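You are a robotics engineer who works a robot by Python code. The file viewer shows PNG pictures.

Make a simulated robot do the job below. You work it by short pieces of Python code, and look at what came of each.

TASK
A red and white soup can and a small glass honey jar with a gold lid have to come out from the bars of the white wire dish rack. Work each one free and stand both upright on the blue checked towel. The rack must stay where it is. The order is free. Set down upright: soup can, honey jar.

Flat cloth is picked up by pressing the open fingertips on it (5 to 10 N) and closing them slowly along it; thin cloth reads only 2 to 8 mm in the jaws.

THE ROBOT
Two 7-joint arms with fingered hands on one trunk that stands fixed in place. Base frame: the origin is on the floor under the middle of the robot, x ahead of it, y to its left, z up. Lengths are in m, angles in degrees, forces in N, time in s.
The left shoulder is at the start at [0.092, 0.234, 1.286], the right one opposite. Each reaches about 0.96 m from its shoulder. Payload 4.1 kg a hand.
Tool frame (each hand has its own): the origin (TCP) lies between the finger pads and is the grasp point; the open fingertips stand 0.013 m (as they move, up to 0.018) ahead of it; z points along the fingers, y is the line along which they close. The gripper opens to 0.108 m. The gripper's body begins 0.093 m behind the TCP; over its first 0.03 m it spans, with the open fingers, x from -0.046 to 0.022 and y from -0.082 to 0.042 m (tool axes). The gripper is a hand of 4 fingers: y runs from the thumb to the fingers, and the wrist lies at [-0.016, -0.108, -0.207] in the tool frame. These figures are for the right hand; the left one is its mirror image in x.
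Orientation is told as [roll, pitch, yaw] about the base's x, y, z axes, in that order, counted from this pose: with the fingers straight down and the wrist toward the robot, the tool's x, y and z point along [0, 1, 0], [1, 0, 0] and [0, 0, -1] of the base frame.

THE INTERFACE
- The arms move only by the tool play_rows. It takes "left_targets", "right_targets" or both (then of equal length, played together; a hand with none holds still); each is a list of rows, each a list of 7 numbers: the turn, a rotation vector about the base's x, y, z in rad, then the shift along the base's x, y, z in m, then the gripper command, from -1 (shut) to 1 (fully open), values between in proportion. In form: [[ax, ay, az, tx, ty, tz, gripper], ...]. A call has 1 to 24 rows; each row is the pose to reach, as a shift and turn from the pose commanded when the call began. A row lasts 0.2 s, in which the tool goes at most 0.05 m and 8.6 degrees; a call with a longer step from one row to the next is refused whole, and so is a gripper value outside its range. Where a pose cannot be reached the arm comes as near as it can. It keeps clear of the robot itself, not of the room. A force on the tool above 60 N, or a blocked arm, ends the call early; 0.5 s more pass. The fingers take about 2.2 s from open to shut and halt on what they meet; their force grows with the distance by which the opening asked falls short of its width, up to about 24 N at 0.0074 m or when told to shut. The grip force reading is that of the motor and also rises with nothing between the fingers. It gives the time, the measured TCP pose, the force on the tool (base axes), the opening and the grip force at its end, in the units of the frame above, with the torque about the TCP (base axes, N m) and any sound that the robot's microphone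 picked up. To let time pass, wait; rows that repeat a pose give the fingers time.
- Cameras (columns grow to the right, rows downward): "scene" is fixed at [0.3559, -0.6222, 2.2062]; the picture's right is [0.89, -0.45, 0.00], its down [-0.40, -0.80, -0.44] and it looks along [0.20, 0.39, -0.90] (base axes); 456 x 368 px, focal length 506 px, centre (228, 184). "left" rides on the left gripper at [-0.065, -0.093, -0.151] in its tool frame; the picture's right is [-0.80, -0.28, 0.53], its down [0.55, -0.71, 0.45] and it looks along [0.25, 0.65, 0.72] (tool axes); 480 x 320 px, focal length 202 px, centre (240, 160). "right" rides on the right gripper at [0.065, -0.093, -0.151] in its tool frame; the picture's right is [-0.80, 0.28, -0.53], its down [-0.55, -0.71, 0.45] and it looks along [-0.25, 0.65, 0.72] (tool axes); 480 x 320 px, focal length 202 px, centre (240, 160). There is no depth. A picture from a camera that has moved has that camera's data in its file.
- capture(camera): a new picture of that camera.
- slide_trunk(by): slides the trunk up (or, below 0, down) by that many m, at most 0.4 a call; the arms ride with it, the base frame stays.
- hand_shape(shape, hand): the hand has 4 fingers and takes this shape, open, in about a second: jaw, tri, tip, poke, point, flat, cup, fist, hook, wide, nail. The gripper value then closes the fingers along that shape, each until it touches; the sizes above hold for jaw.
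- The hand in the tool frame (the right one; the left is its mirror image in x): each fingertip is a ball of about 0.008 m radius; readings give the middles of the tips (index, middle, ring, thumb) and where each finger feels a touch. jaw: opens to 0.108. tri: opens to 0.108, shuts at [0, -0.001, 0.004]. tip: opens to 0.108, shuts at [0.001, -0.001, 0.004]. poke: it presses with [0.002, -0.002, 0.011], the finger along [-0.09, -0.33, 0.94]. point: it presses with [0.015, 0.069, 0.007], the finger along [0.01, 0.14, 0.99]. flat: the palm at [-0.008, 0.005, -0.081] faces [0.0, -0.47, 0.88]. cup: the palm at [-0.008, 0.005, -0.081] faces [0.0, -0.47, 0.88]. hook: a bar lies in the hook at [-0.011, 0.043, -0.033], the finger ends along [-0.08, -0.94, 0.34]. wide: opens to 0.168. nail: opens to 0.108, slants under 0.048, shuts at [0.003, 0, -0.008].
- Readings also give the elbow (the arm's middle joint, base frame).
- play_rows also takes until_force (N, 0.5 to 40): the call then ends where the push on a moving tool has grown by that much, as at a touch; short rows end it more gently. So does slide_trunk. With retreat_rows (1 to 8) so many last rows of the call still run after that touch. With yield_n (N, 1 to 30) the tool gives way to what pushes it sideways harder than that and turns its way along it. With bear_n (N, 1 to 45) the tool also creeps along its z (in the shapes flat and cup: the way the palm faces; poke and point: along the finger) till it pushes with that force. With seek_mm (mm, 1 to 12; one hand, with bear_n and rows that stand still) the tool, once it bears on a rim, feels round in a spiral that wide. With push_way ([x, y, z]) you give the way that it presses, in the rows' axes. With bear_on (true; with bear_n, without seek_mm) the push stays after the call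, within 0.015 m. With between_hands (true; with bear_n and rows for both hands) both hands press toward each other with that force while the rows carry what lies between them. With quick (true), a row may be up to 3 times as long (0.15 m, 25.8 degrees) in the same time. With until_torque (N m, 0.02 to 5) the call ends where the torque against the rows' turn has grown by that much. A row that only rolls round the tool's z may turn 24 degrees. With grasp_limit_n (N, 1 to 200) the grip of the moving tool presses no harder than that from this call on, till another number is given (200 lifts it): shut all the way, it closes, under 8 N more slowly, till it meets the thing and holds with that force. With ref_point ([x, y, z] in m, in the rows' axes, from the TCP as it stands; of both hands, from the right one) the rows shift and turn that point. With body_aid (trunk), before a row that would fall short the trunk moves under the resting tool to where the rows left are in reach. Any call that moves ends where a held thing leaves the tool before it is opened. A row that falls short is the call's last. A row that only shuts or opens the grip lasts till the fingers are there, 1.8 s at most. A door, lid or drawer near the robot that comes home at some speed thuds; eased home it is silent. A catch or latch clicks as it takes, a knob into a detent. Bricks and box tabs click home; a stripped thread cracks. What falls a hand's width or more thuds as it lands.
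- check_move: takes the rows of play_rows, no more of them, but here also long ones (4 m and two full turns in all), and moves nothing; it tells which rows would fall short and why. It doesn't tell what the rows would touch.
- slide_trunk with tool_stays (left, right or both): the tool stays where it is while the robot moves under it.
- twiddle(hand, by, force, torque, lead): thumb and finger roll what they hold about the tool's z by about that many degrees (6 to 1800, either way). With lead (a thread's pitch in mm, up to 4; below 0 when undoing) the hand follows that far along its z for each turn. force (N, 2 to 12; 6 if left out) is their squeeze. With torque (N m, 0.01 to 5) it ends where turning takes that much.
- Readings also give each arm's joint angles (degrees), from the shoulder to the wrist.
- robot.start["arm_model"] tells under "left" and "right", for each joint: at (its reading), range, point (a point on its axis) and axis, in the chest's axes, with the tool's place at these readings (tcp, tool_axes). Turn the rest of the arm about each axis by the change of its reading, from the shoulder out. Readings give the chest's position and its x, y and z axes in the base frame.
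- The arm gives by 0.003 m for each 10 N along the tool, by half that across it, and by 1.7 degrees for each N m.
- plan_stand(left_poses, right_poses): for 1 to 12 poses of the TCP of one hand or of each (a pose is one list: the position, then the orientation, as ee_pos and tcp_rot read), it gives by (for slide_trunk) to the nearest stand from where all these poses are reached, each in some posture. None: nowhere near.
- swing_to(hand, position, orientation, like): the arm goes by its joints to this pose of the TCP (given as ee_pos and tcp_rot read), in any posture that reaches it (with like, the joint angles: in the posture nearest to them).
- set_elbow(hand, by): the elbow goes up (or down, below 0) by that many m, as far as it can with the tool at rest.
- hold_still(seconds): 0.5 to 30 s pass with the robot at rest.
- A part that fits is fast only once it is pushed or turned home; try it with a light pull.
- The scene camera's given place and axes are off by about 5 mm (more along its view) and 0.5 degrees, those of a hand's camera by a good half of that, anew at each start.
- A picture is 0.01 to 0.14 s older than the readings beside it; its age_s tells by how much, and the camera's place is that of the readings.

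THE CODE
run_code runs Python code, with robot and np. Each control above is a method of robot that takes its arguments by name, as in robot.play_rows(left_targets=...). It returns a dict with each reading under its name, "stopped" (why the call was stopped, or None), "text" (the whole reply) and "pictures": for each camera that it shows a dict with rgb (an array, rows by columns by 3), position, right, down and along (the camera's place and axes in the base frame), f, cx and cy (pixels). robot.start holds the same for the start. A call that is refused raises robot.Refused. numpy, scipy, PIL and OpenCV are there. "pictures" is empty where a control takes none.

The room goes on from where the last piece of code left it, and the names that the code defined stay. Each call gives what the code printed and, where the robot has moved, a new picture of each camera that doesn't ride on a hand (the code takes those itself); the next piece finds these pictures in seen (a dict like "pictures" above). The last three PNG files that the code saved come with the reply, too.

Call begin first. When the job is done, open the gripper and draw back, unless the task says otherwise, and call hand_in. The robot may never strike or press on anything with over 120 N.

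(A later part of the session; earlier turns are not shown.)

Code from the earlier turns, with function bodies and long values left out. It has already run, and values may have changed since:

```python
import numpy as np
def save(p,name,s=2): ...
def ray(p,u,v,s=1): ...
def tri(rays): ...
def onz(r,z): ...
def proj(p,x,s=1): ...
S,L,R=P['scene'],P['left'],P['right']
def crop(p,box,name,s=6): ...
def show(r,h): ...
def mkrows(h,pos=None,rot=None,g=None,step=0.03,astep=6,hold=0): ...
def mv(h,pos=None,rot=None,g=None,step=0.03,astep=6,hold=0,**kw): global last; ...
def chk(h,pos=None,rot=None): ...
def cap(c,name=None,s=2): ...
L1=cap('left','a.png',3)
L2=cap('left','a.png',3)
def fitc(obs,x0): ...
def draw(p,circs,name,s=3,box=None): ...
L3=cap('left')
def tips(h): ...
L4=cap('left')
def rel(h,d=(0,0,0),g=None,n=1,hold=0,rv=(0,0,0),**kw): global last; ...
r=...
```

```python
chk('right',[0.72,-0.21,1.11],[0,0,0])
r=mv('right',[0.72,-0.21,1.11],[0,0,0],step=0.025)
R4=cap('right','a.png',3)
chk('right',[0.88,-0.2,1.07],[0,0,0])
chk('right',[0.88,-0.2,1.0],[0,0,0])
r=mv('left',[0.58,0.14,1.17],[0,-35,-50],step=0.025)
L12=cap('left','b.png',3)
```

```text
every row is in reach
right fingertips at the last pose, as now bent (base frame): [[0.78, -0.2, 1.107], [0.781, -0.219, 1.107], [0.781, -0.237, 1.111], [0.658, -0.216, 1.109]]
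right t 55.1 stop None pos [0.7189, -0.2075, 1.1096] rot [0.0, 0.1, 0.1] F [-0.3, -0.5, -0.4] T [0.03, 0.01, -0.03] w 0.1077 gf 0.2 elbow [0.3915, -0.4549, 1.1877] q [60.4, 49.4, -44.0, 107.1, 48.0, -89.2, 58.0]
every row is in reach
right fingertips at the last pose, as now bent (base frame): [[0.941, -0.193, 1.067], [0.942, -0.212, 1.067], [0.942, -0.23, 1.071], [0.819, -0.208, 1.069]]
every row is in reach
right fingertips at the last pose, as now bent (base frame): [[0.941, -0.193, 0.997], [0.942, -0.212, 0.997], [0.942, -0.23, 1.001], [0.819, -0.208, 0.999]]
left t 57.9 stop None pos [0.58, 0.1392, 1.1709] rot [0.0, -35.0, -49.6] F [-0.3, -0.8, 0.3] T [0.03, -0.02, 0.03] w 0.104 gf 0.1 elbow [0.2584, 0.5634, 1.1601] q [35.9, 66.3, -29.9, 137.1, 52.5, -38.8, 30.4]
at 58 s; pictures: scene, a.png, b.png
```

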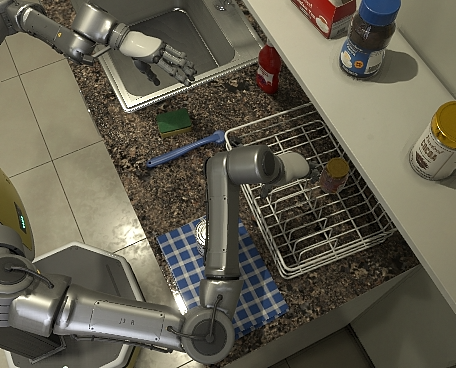

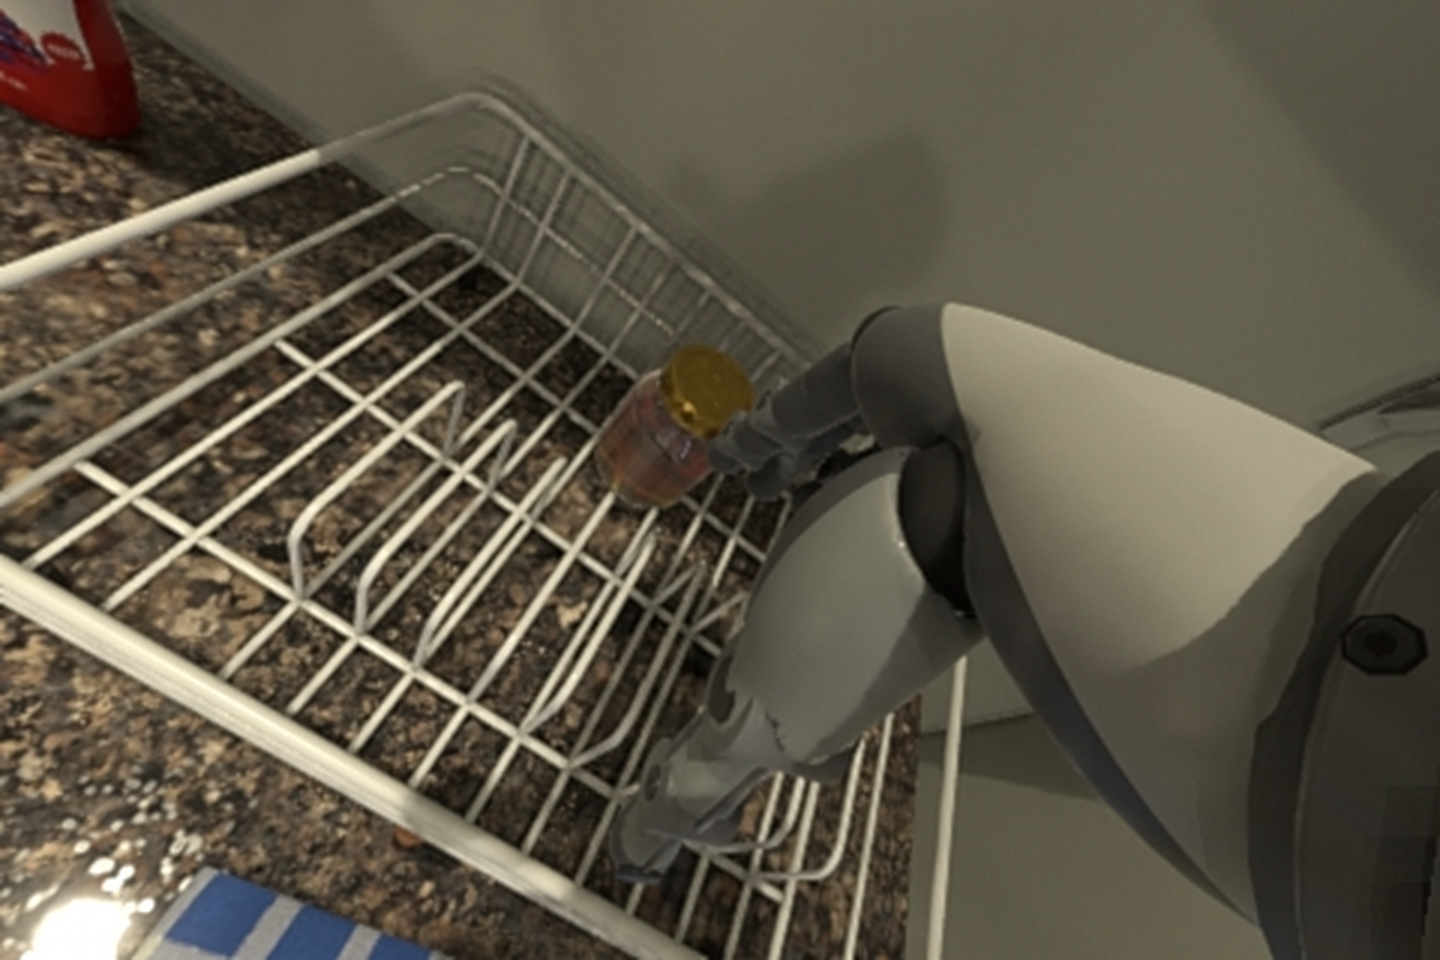

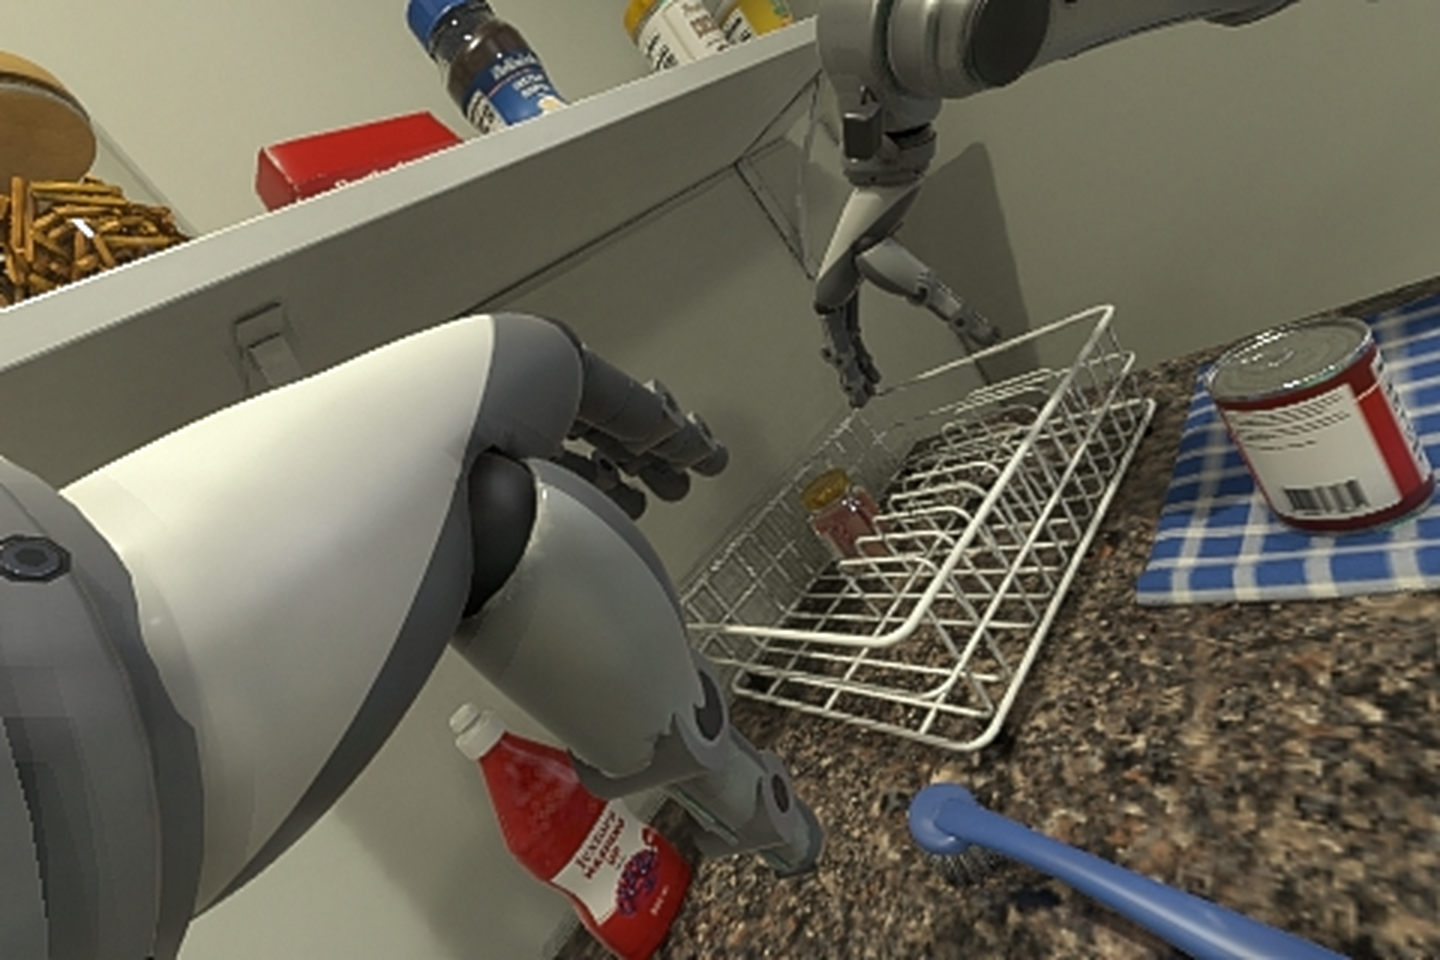

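```python
r=mv('left',[0.58,0.14,1.21],[0,-50,-60],step=0.025)
L13=cap('left','b.png',3)
def plane(p,a,b,s):
    o,d1=ray(p,*a,s); _,d2=ray(p,*b,s); n=np.cross(d1,d2); n/=np.linalg.norm(n); return n,n@o
def edge(pl,y):
    A=np.array([[n[0],n[2]] for n,c in pl]); b=np.array([c-n[1]*y for n,c in pl]); return np.linalg.lstsq(A,b,rcond=None)[0].round(4)
for y in (0.1,-0.2):
    print('lower',edge([plane(L12,(0,372),(815,40),3),plane(L,(0,165),(140,0),2)],y))
    print('upper',edge([plane(L12,(0,310),(815,16),3),plane(S,(742,0),(1368,895),3)],y))
print('jar',tri([ray(L1,1035,141,3),ray(L2,1057,236,3),ray(R4,711,383,3),ray(R,320,30,2)]))
print('jar R',onz(ray(R4,711,383,3),1.037))
```

```text
left t 59.2 stop None pos [0.5793, 0.1395, 1.2079] rot [-0.2, -50.1, -59.8] F [-0.4, -0.9, 0.7] T [0.0, 0.02, 0.01] w 0.104 gf 0.0 elbow [0.2375, 0.5853, 1.2077] q [37.1, 75.0, -33.2, 133.0, 77.1, -10.8, 7.8]
lower [0.7526 1.3866]
upper [0.7644 1.4131]
lower [0.7366 1.3791]
upper [0.7635 1.412 ]
jar (array([ 0.8774, -0.1988,  1.0405]), [0.004, 0.0038, 0.007, 0.0043])
jar R [ 0.8818 -0.1926  1.037 ]
at 59 s; pictures: scene, b.png
```

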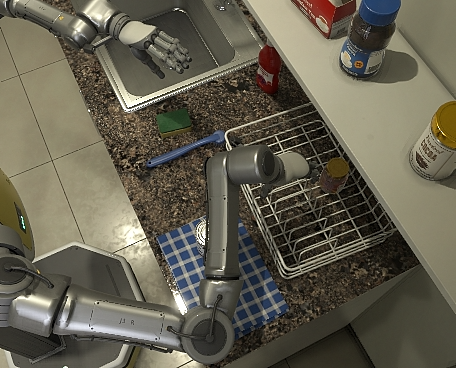

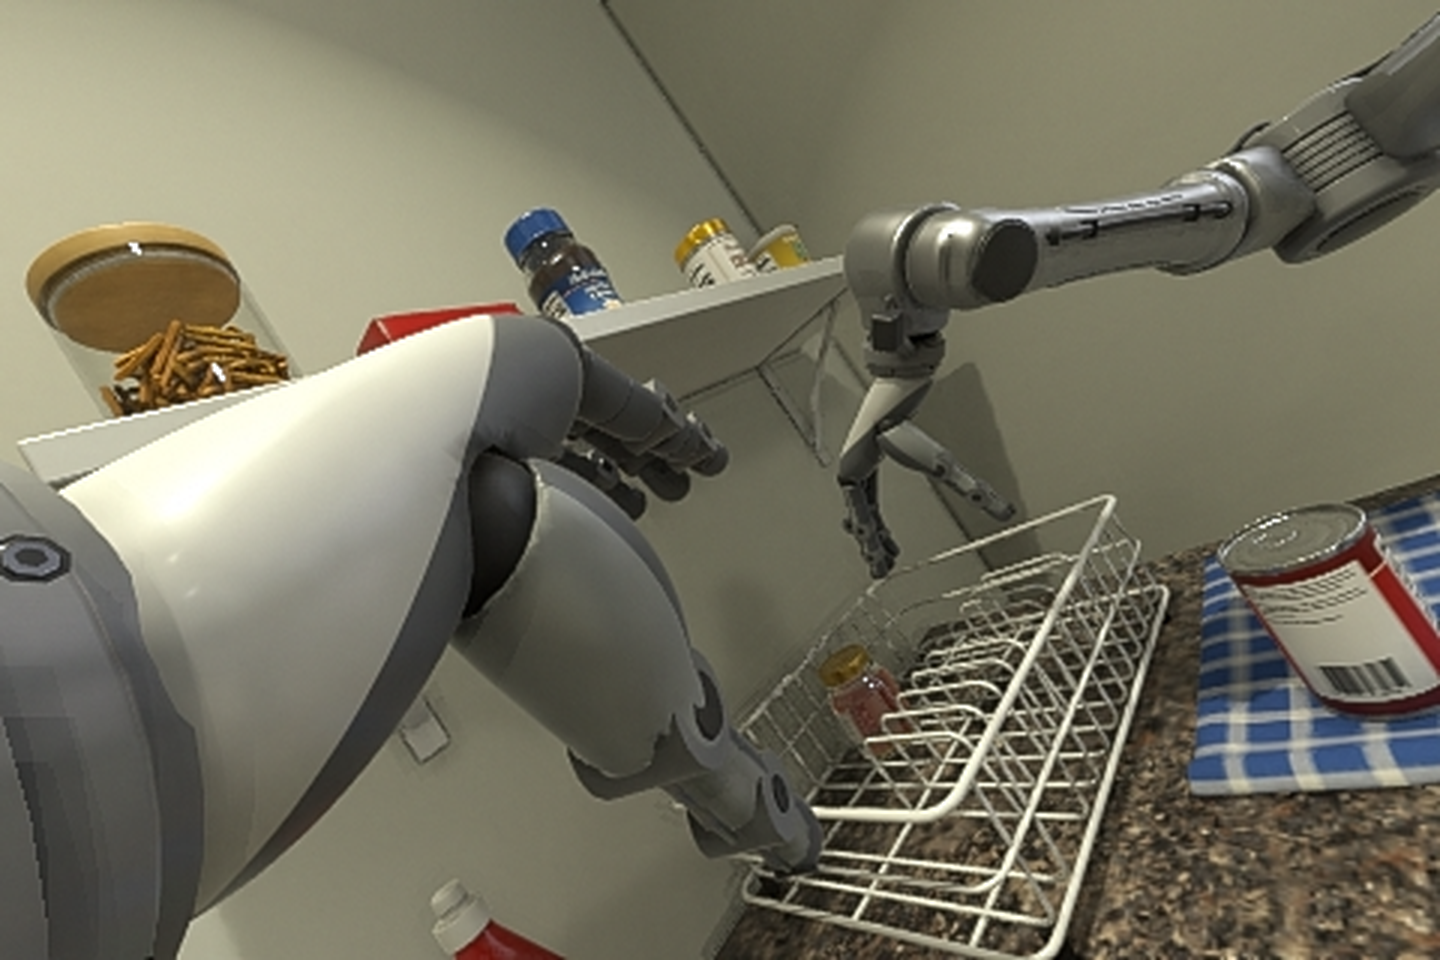

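```python
for uv in [(845,262),(848,235),(865,216),(900,208),(945,203),(1000,208)]:
    o,d=ray(L13,*uv,3); print(uv,[(o+d*(y-o[1])/d[1]).round(3) for y in (-0.18,-0.222,-0.26)])
print(proj(L13,[0.611,-0.223,1.317],3))
for uv in [(720,590),(825,480),(815,490)]: pass
print('bracket tip',tri([ray(L13,826,465,3),ray(R,630,72,2)]))
```

```text
(845, 262) [array([ 0.631, -0.18 ,  1.333]), array([ 0.65 , -0.222,  1.342]), array([ 0.667, -0.26 ,  1.35 ])]
(848, 235) [array([ 0.618, -0.18 ,  1.346]), array([ 0.635, -0.222,  1.356]), array([ 0.651, -0.26 ,  1.366])]
(865, 216) [array([ 0.6  , -0.18 ,  1.347]), array([ 0.616, -0.222,  1.358]), array([ 0.63 , -0.26 ,  1.368])]
(900, 208) [array([ 0.578, -0.18 ,  1.334]), array([ 0.591, -0.222,  1.344]), array([ 0.604, -0.26 ,  1.352])]
(945, 203) [array([ 0.553, -0.18 ,  1.316]), array([ 0.564, -0.222,  1.324]), array([ 0.575, -0.26 ,  1.331])]
(1000, 208) [array([ 0.529, -0.18 ,  1.291]), array([ 0.538, -0.222,  1.296]), array([ 0.546, -0.26 ,  1.301])]
[900.53475307 255.33341494]
bracket tip (array([ 0.9974, -0.5292,  1.1958]), [0.0028, 0.0028])
at 59 s; pictures: none, as the robot has not moved
```

```python
print('div top',tri([ray(L3,288.25,176.75),ray(L4,270.75,158.75),ray(R4,458,385,3)]))
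print('div base',tri([ray(L3,308,192.5),ray(L4,298,180),ray(R4,450,450,3)]))
for p,uv,s in [(L2,(975,178),3),(L2,(1075,108),3),(L2,(1197,30),3),(R4,(640,222),3),(R4,(780,345),3)]:
    print('rear rim',onz(ray(p,*uv,s),1.032))
for uv in [(952,495),(1015,462),(1080,430),(1145,397),(1213,358),(1290,318)]:
    print('div',onz(ray(L2,*uv,3),0.99))
r=mv('right',[0.78,-0.24,1.078],[0,0,0],step=0.02)
R5=cap('right','a.png',3)
L14=cap('left','b.png',2)
```

```text
div top (array([ 0.7973, -0.0987,  1.0267]), [0.0036, 0.0025, 0.0055])
div base (array([ 0.7906, -0.1061,  0.984 ]), [0.0024, 0.0024, 0.0032])
rear rim [ 0.9616 -0.2076  1.032 ]
rear rim [ 0.9586 -0.265   1.032 ]
rear rim [ 0.9507 -0.3244  1.032 ]
rear rim [ 0.9701 -0.1081  1.032 ]
rear rim [ 0.9588 -0.2242  1.032 ]
div [ 0.8221 -0.0981  0.99  ]
div [ 0.8197 -0.1311  0.99  ]
div [ 0.8164 -0.1625  0.99  ]
div [ 0.8137 -0.1921  0.99  ]
div [ 0.813  -0.2227  0.99  ]
div [ 0.8105 -0.2538  0.99  ]
right t 61.1 stop None pos [0.7755, -0.2408, 1.0803] rot [0.0, 0.0, 0.1] F [0.3, 1.0, 0.2] T [0.01, -0.01, 0.02] w 0.1077 gf 0.0 elbow [0.398, -0.4434, 1.1821] q [60.6, 47.5, -45.0, 93.7, 47.3, -80.6, 49.6]
at 61 s; pictures: scene, a.png, b.png
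```

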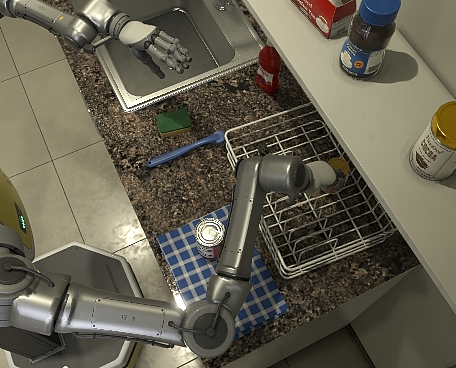

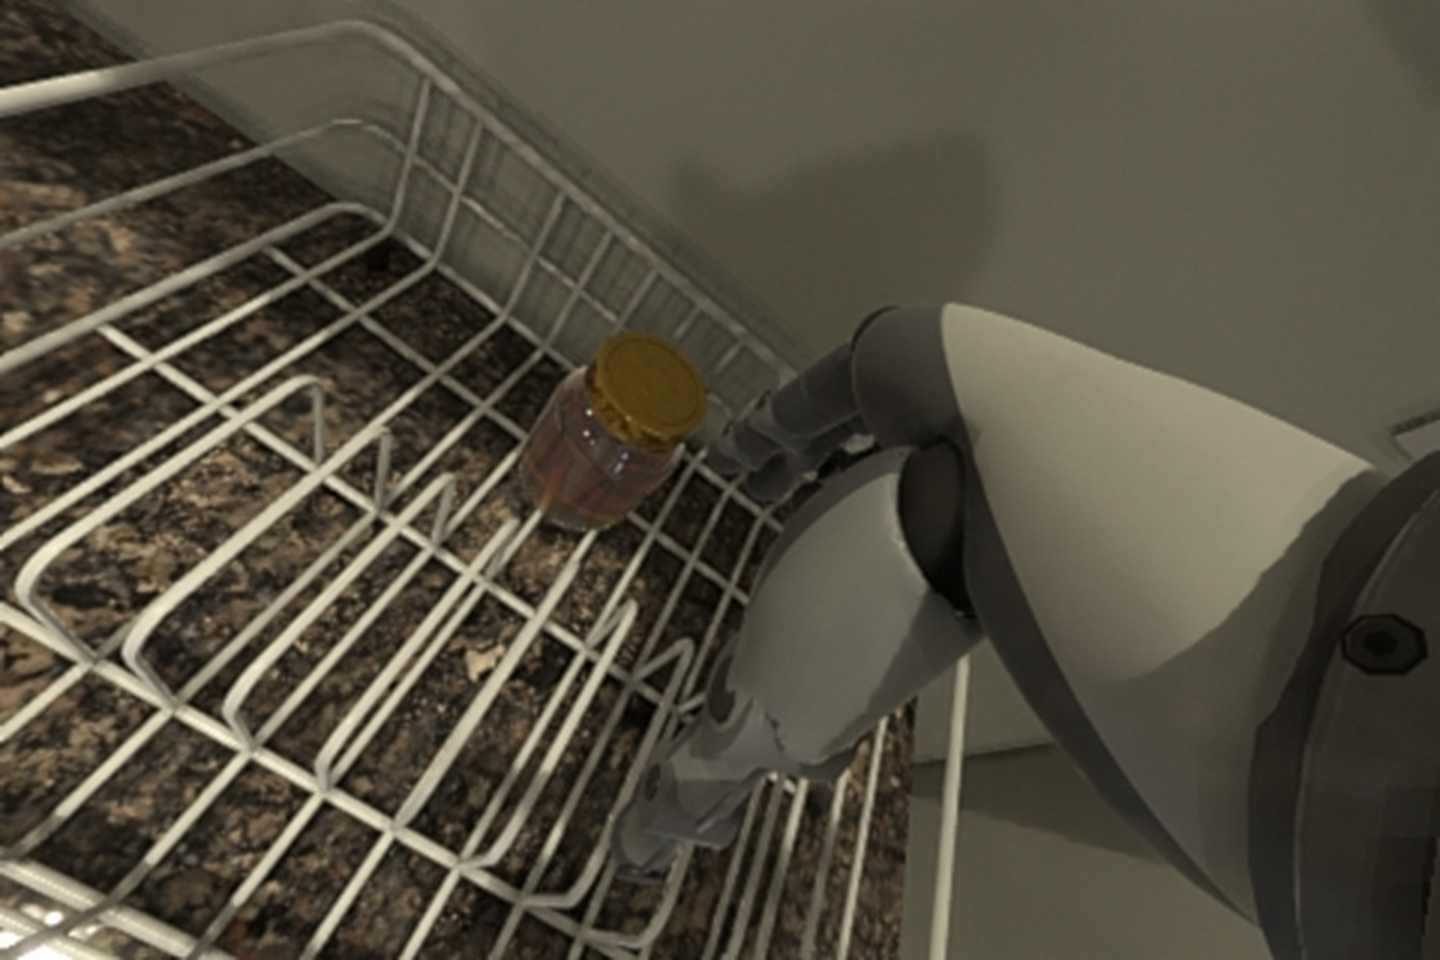

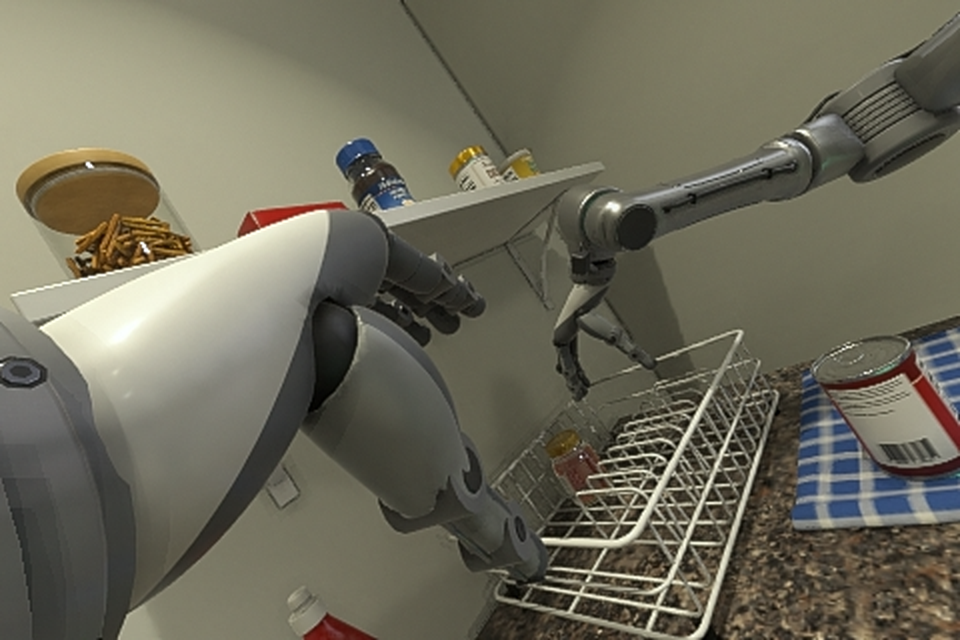

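```python
print('div top',tri([ray(L3,288.25,176.75),ray(L4,270.75,158.75),ray(R5,314,381,3),ray(R4,458,385,3)]))
print('div base',tri([ray(L3,308,192.5),ray(L4,298,180),ray(R5,320,465,3),ray(R4,450,450,3)]))
print('jar R only',tri([ray(R5,652,378,3),ray(R4,711,383,3),ray(R,320,30,2)]))
print('jar all',tri([ray(R5,652,378,3),ray(R4,711,383,3),ray(R,320,30,2),ray(L1,1035,141,3),ray(L2,1057,236,3),ray(L3,150+717/4,60+70/4)]))
print(onz(ray(R5,652,378,3),1.037),onz(ray(L3,150+717/4,60+70/4),1.037))
CJ=[(0.881,-0.197,1.037,0.0285),(0.881,-0.197,1.024,0.0285),(0.881,-0.197,1.003,0.035),(0.881,-0.197,0.94,0.033)]
draw(R5,CJ,'a.png',9,(150,90,270,200))
draw(L4,[(x,y-0.005,z,r_) for x,y,z,r_ in CJ],'b.png',9,(260,20,390,140))
```

```text
div top (array([ 0.8042, -0.0972,  1.0173]), [0.003, 0.0025, 0.0012, 0.0059])
div base (array([ 0.8001, -0.1046,  0.9673]), [0.0016, 0.0029, 0.0022, 0.004])
jar R only (array([ 0.8904, -0.1944,  1.0298]), [0.0021, 0.0003, 0.0018])
jar all (array([ 0.8767, -0.1982,  1.0417]), [0.0047, 0.0066, 0.0053, 0.0039, 0.0036, 0.0026])
[ 0.8856 -0.195   1.037 ] [ 0.8807 -0.2026  1.037 ]
at 61 s; pictures: a.png, b.png
```

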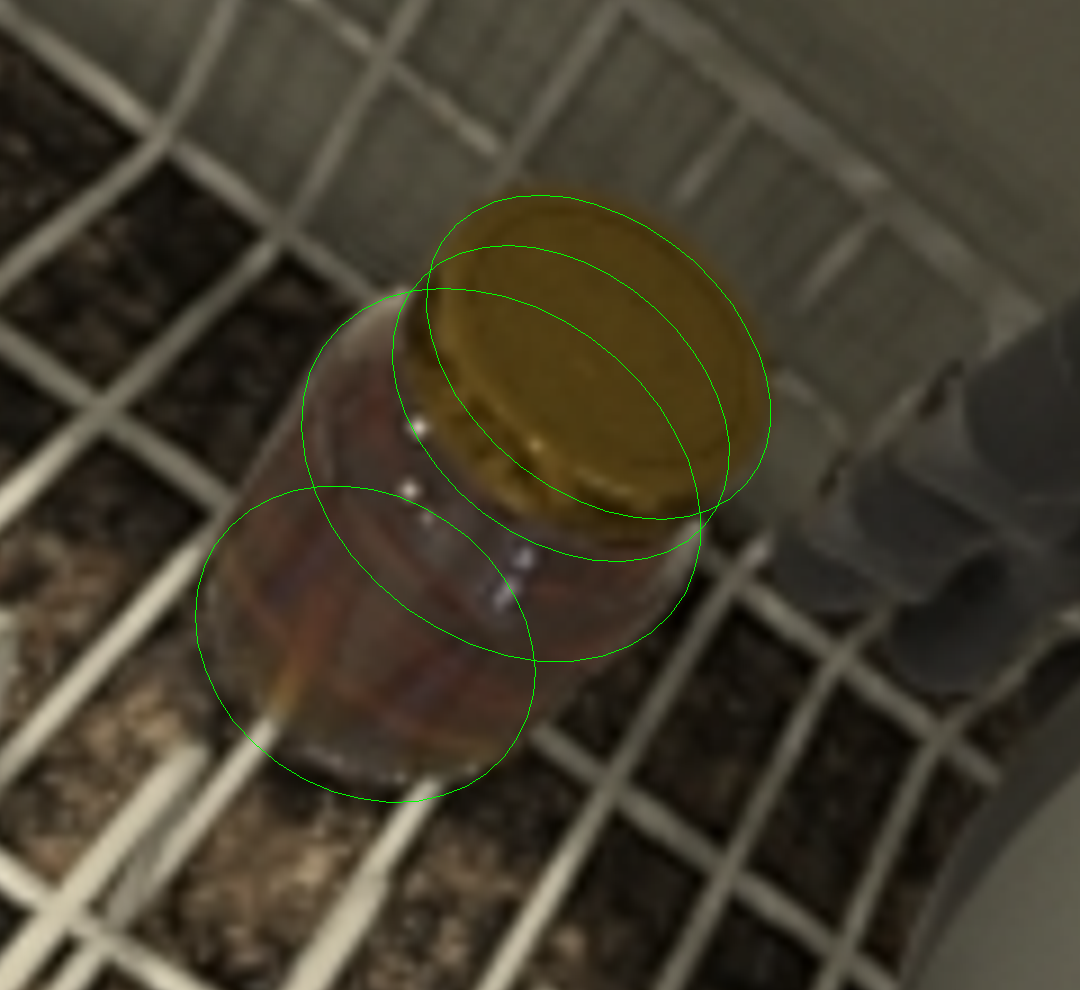

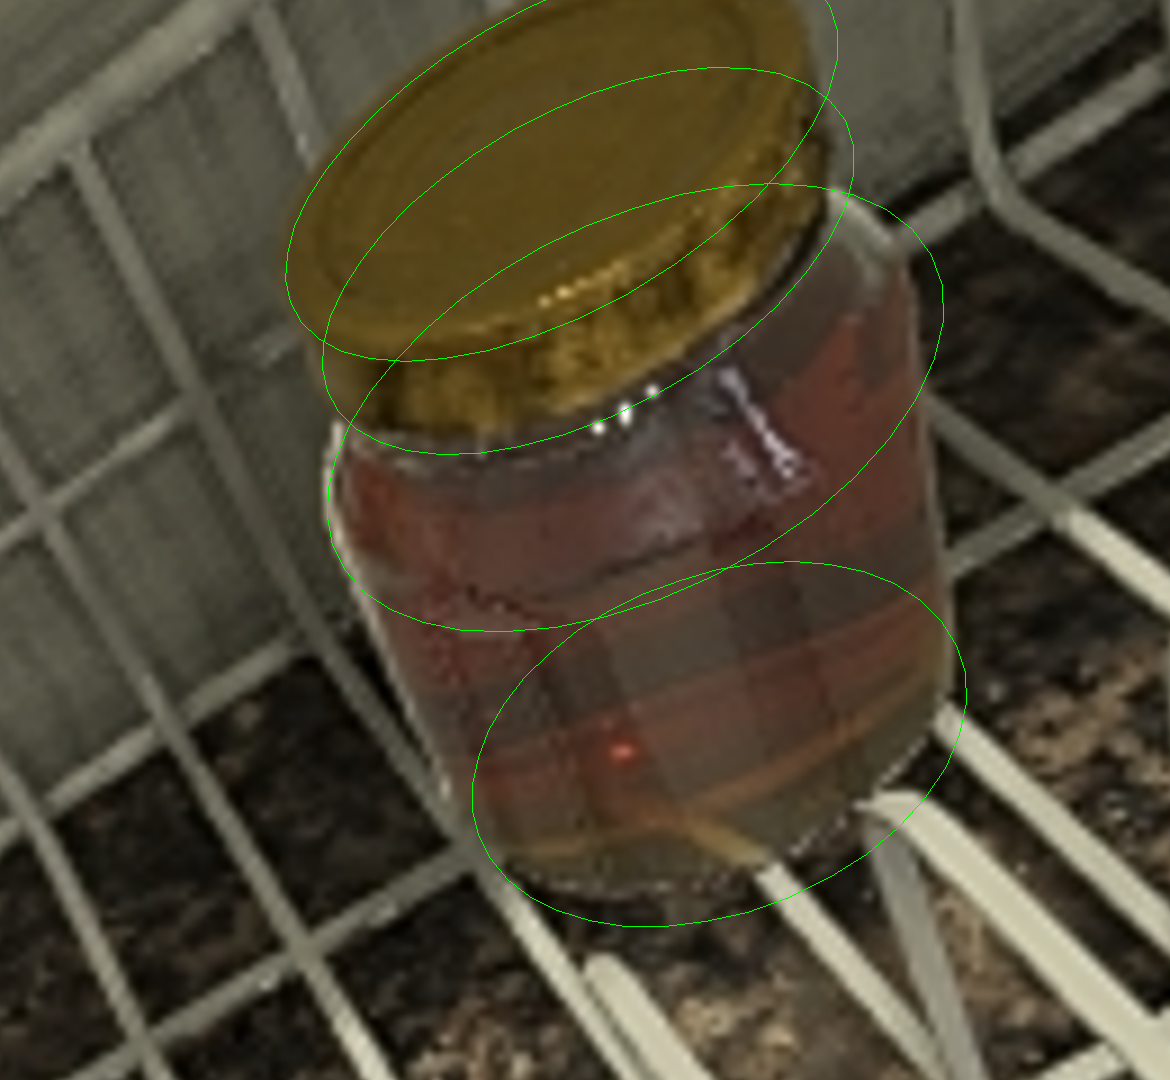

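```python
r=rel('right',g=0.63)
chk('right',[0.885,-0.194,1.0],[0,0,-15])
r=mv('right',[0.885,-0.194,1.068],[0,0,-15],step=0.012,astep=3,until_force=5)
print(np.round(tips('right'),4))
CJ=[(0.886,-0.197,1.034,0.028),(0.886,-0.197,1.003,0.034),(0.886,-0.197,0.94,0.032)]
R6=cap('right'); draw(R6,CJ+[(*t,0.008) for t in tips('right')],'a.png',4,(80,60,360,320))
L15=cap('left'); crop(L15,(200,60,400,280),'b.png',5)
```

```text
right t 62.2 stop None pos [0.7756, -0.2407, 1.0804] rot [0.0, 0.0, 0.1] F [-0.2, 0.8, -0.5] T [0.01, 0.0, 0.01] w 0.0866 gf 0.0 elbow [0.398, -0.4434, 1.1821] q [60.6, 47.5, -45.0, 93.7, 47.3, -80.6, 49.6]
every row is in reach
right fingertips at the last pose, as now bent (base frame): [[0.939, -0.2, 0.995], [0.934, -0.218, 0.995], [0.93, -0.235, 0.999], [0.836, -0.187, 0.996]]
right t 68.1 stop None pos [0.8859, -0.195, 1.0668] rot [0.0, 0.1, -14.9] F [0.4, -0.2, -0.3] T [0.0, 0.02, -0.01] w 0.0868 gf 0.1 elbow [0.4635, -0.313, 1.2127] q [74.0, 28.9, -52.2, 56.4, 41.3, -74.8, 54.2]
[[ 0.938  -0.1994  1.0634]
 [ 0.9336 -0.2186  1.0621]
 [ 0.9296 -0.2353  1.0658]
 [ 0.8354 -0.1879  1.0635]]
at 68 s; pictures: scene, a.png, b.png
```

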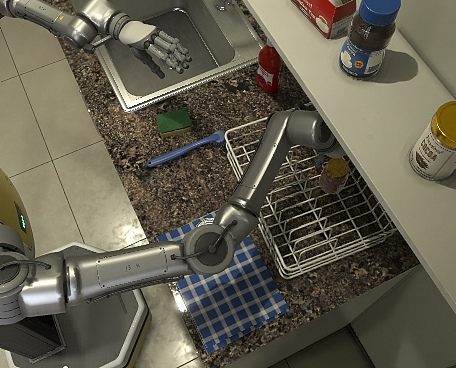

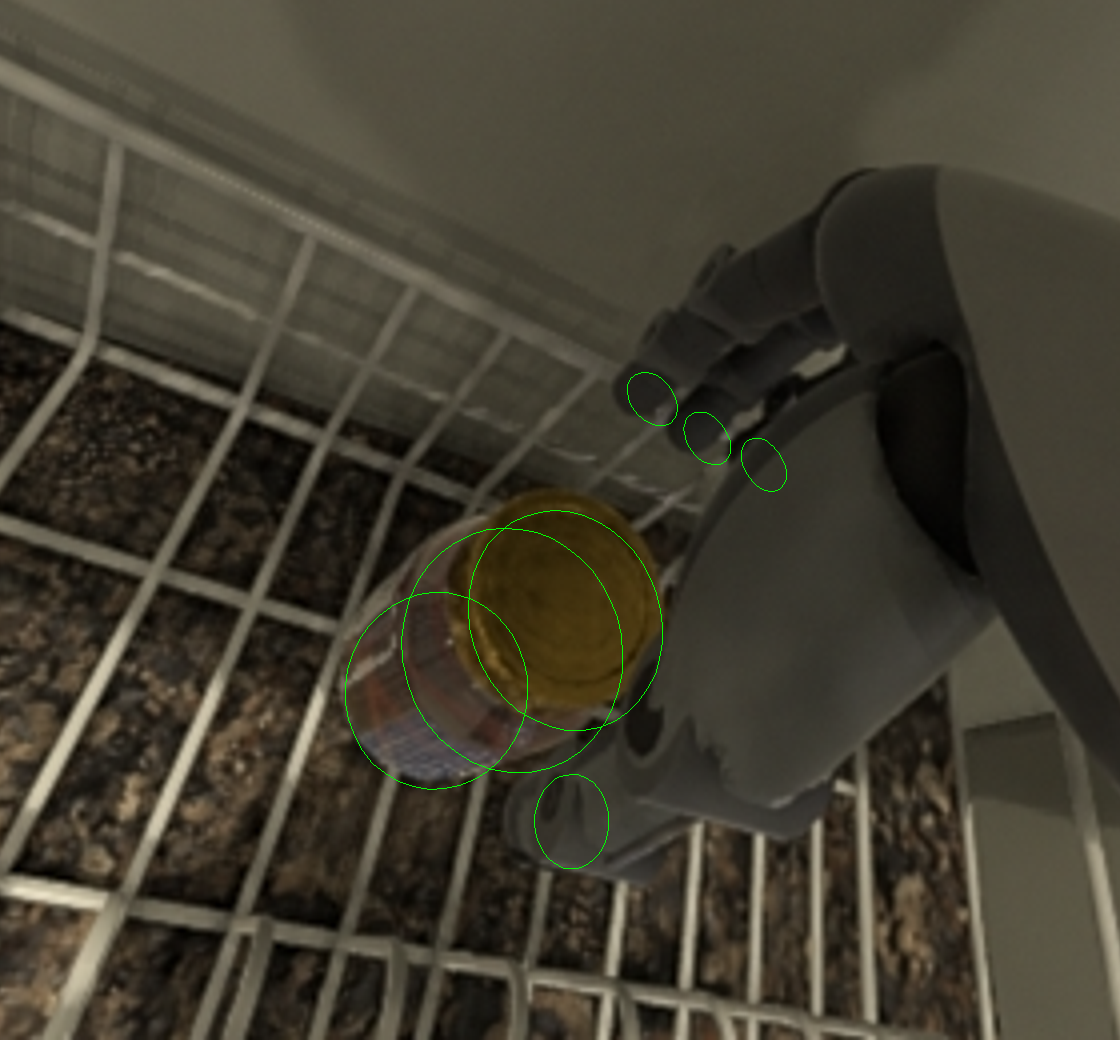

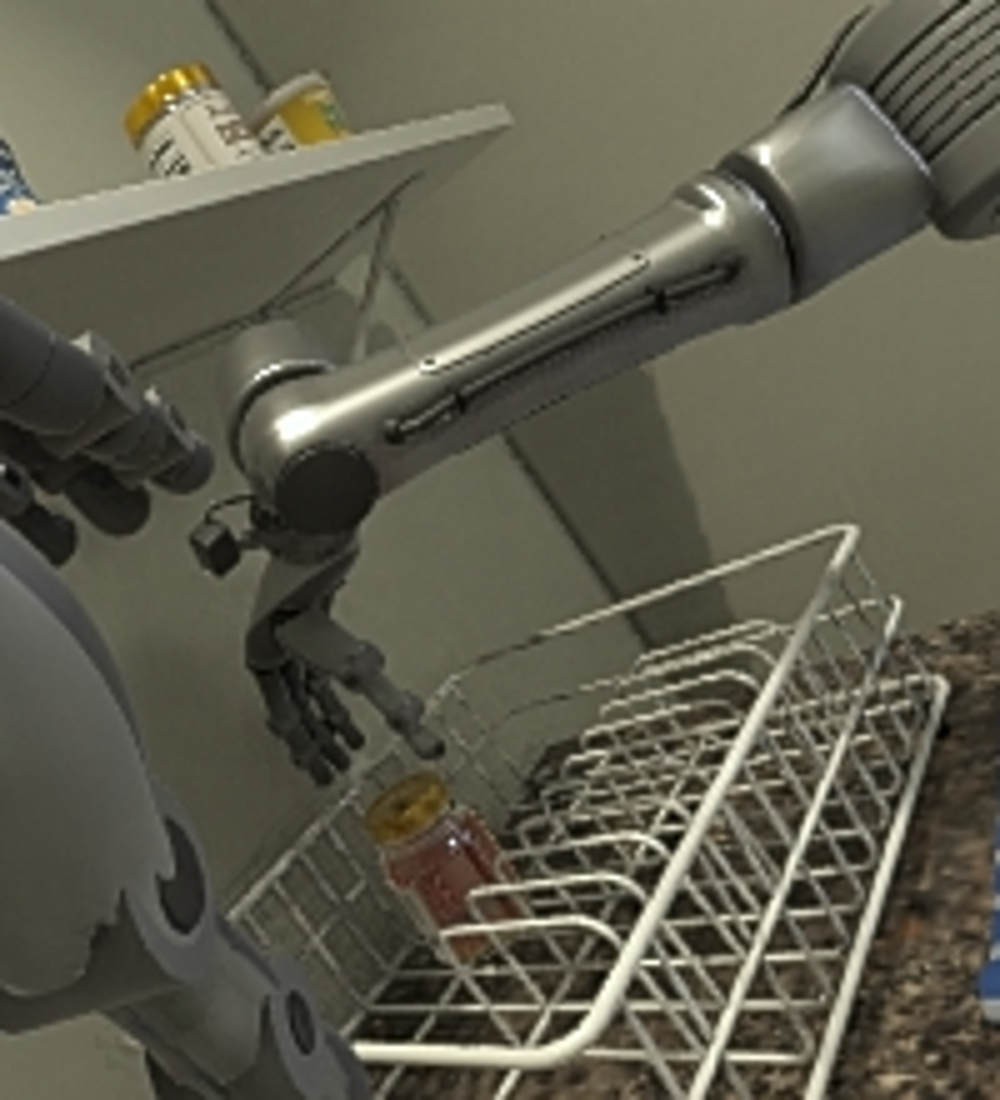

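```python
uv=(80+560/4,60+598/4)
print('jar R only',tri([ray(R5,652,378,3),ray(R4,711,383,3),ray(R6,*uv)]))
print(onz(ray(R6,*uv),1.034))
r=mv('right',[0.8865,-0.193,1.025],[0,0,-15],step=0.006,until_force=2.5)
print(np.round(tips('right'),4), r.get('right_touch'))
CJ=[(0.889,-0.196,1.034,0.028),(0.889,-0.196,1.003,0.034),(0.889,-0.196,0.94,0.032)]
R7=cap('right'); draw(R7,CJ+[(*t,0.008) for t in tips('right')],'a.png',4,(80,60,360,320))
L16=cap('left'); crop(L16,(240,170,340,270),'b.png',10)
```

```text
jar R only (array([ 0.8902, -0.1949,  1.0311]), [0.0012, 0.0013, 0.0003])
[ 0.8889 -0.1938  1.034 ]
right t 70.3 stop None pos [0.8864, -0.1921, 1.0245] rot [0.0, 0.1, -14.9] F [-0.5, 0.0, -0.5] T [-0.03, -0.03, 0.0] w 0.0868 gf 0.0 elbow [0.4597, -0.3067, 1.1902] q [71.2, 27.4, -52.9, 55.1, 39.1, -71.7, 55.2]
[[ 0.9385 -0.1965  1.0211]
 [ 0.9341 -0.2157  1.0198]
 [ 0.9301 -0.2324  1.0235]
 [ 0.8359 -0.185   1.0212]] None
at 70 s; pictures: scene, a.png, b.png
```

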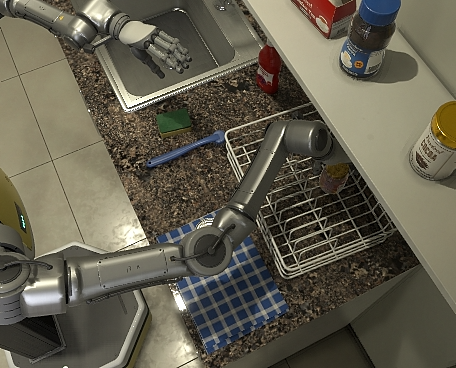

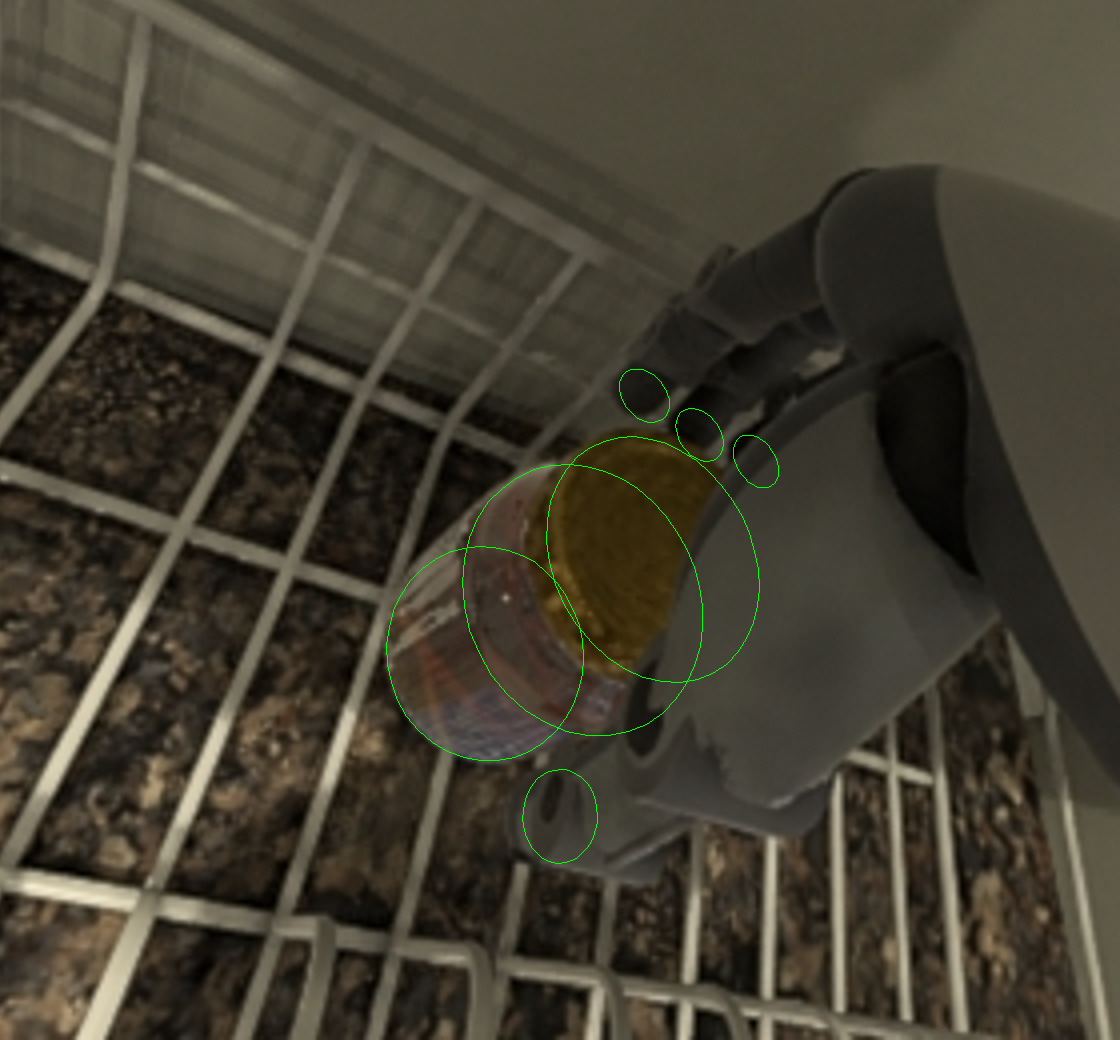

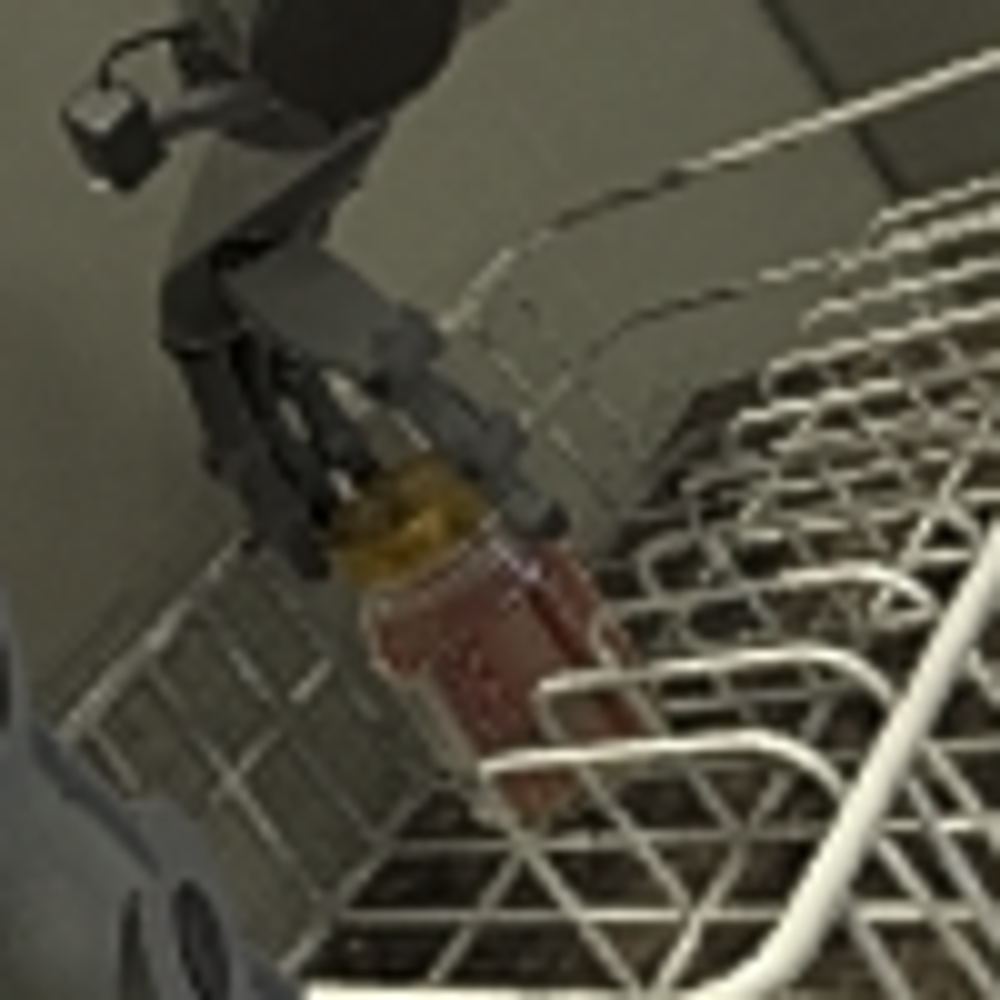

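```python
r=rel('right',(0.0005,0,-0.027),n=9,until_force=2.5,hold=0)
print(np.round(tips('right'),4), r.get('right_touch'))
R8=cap('right'); draw(R8,CJ+[(*t,0.008) for t in tips('right')],'a.png',4,(80,60,360,320))
L17=cap('left'); crop(L17,(240,170,340,270),'b.png',10)
```

```text
right t 72.5 stop None pos [0.8852, -0.1915, 0.9992] rot [0.0, 0.1, -15.0] F [-0.5, 0.5, 0.0] T [-0.01, 0.04, 0.01] w 0.0868 gf 0.0 elbow [0.4569, -0.3031, 1.1774] q [69.5, 26.3, -53.4, 53.7, 37.8, -69.4, 55.8]
[[ 0.9373 -0.1959  0.9958]
 [ 0.9329 -0.2152  0.9945]
 [ 0.9288 -0.2319  0.9982]
 [ 0.8347 -0.1843  0.9959]] None
at 72 s; pictures: scene, a.png, b.png
```

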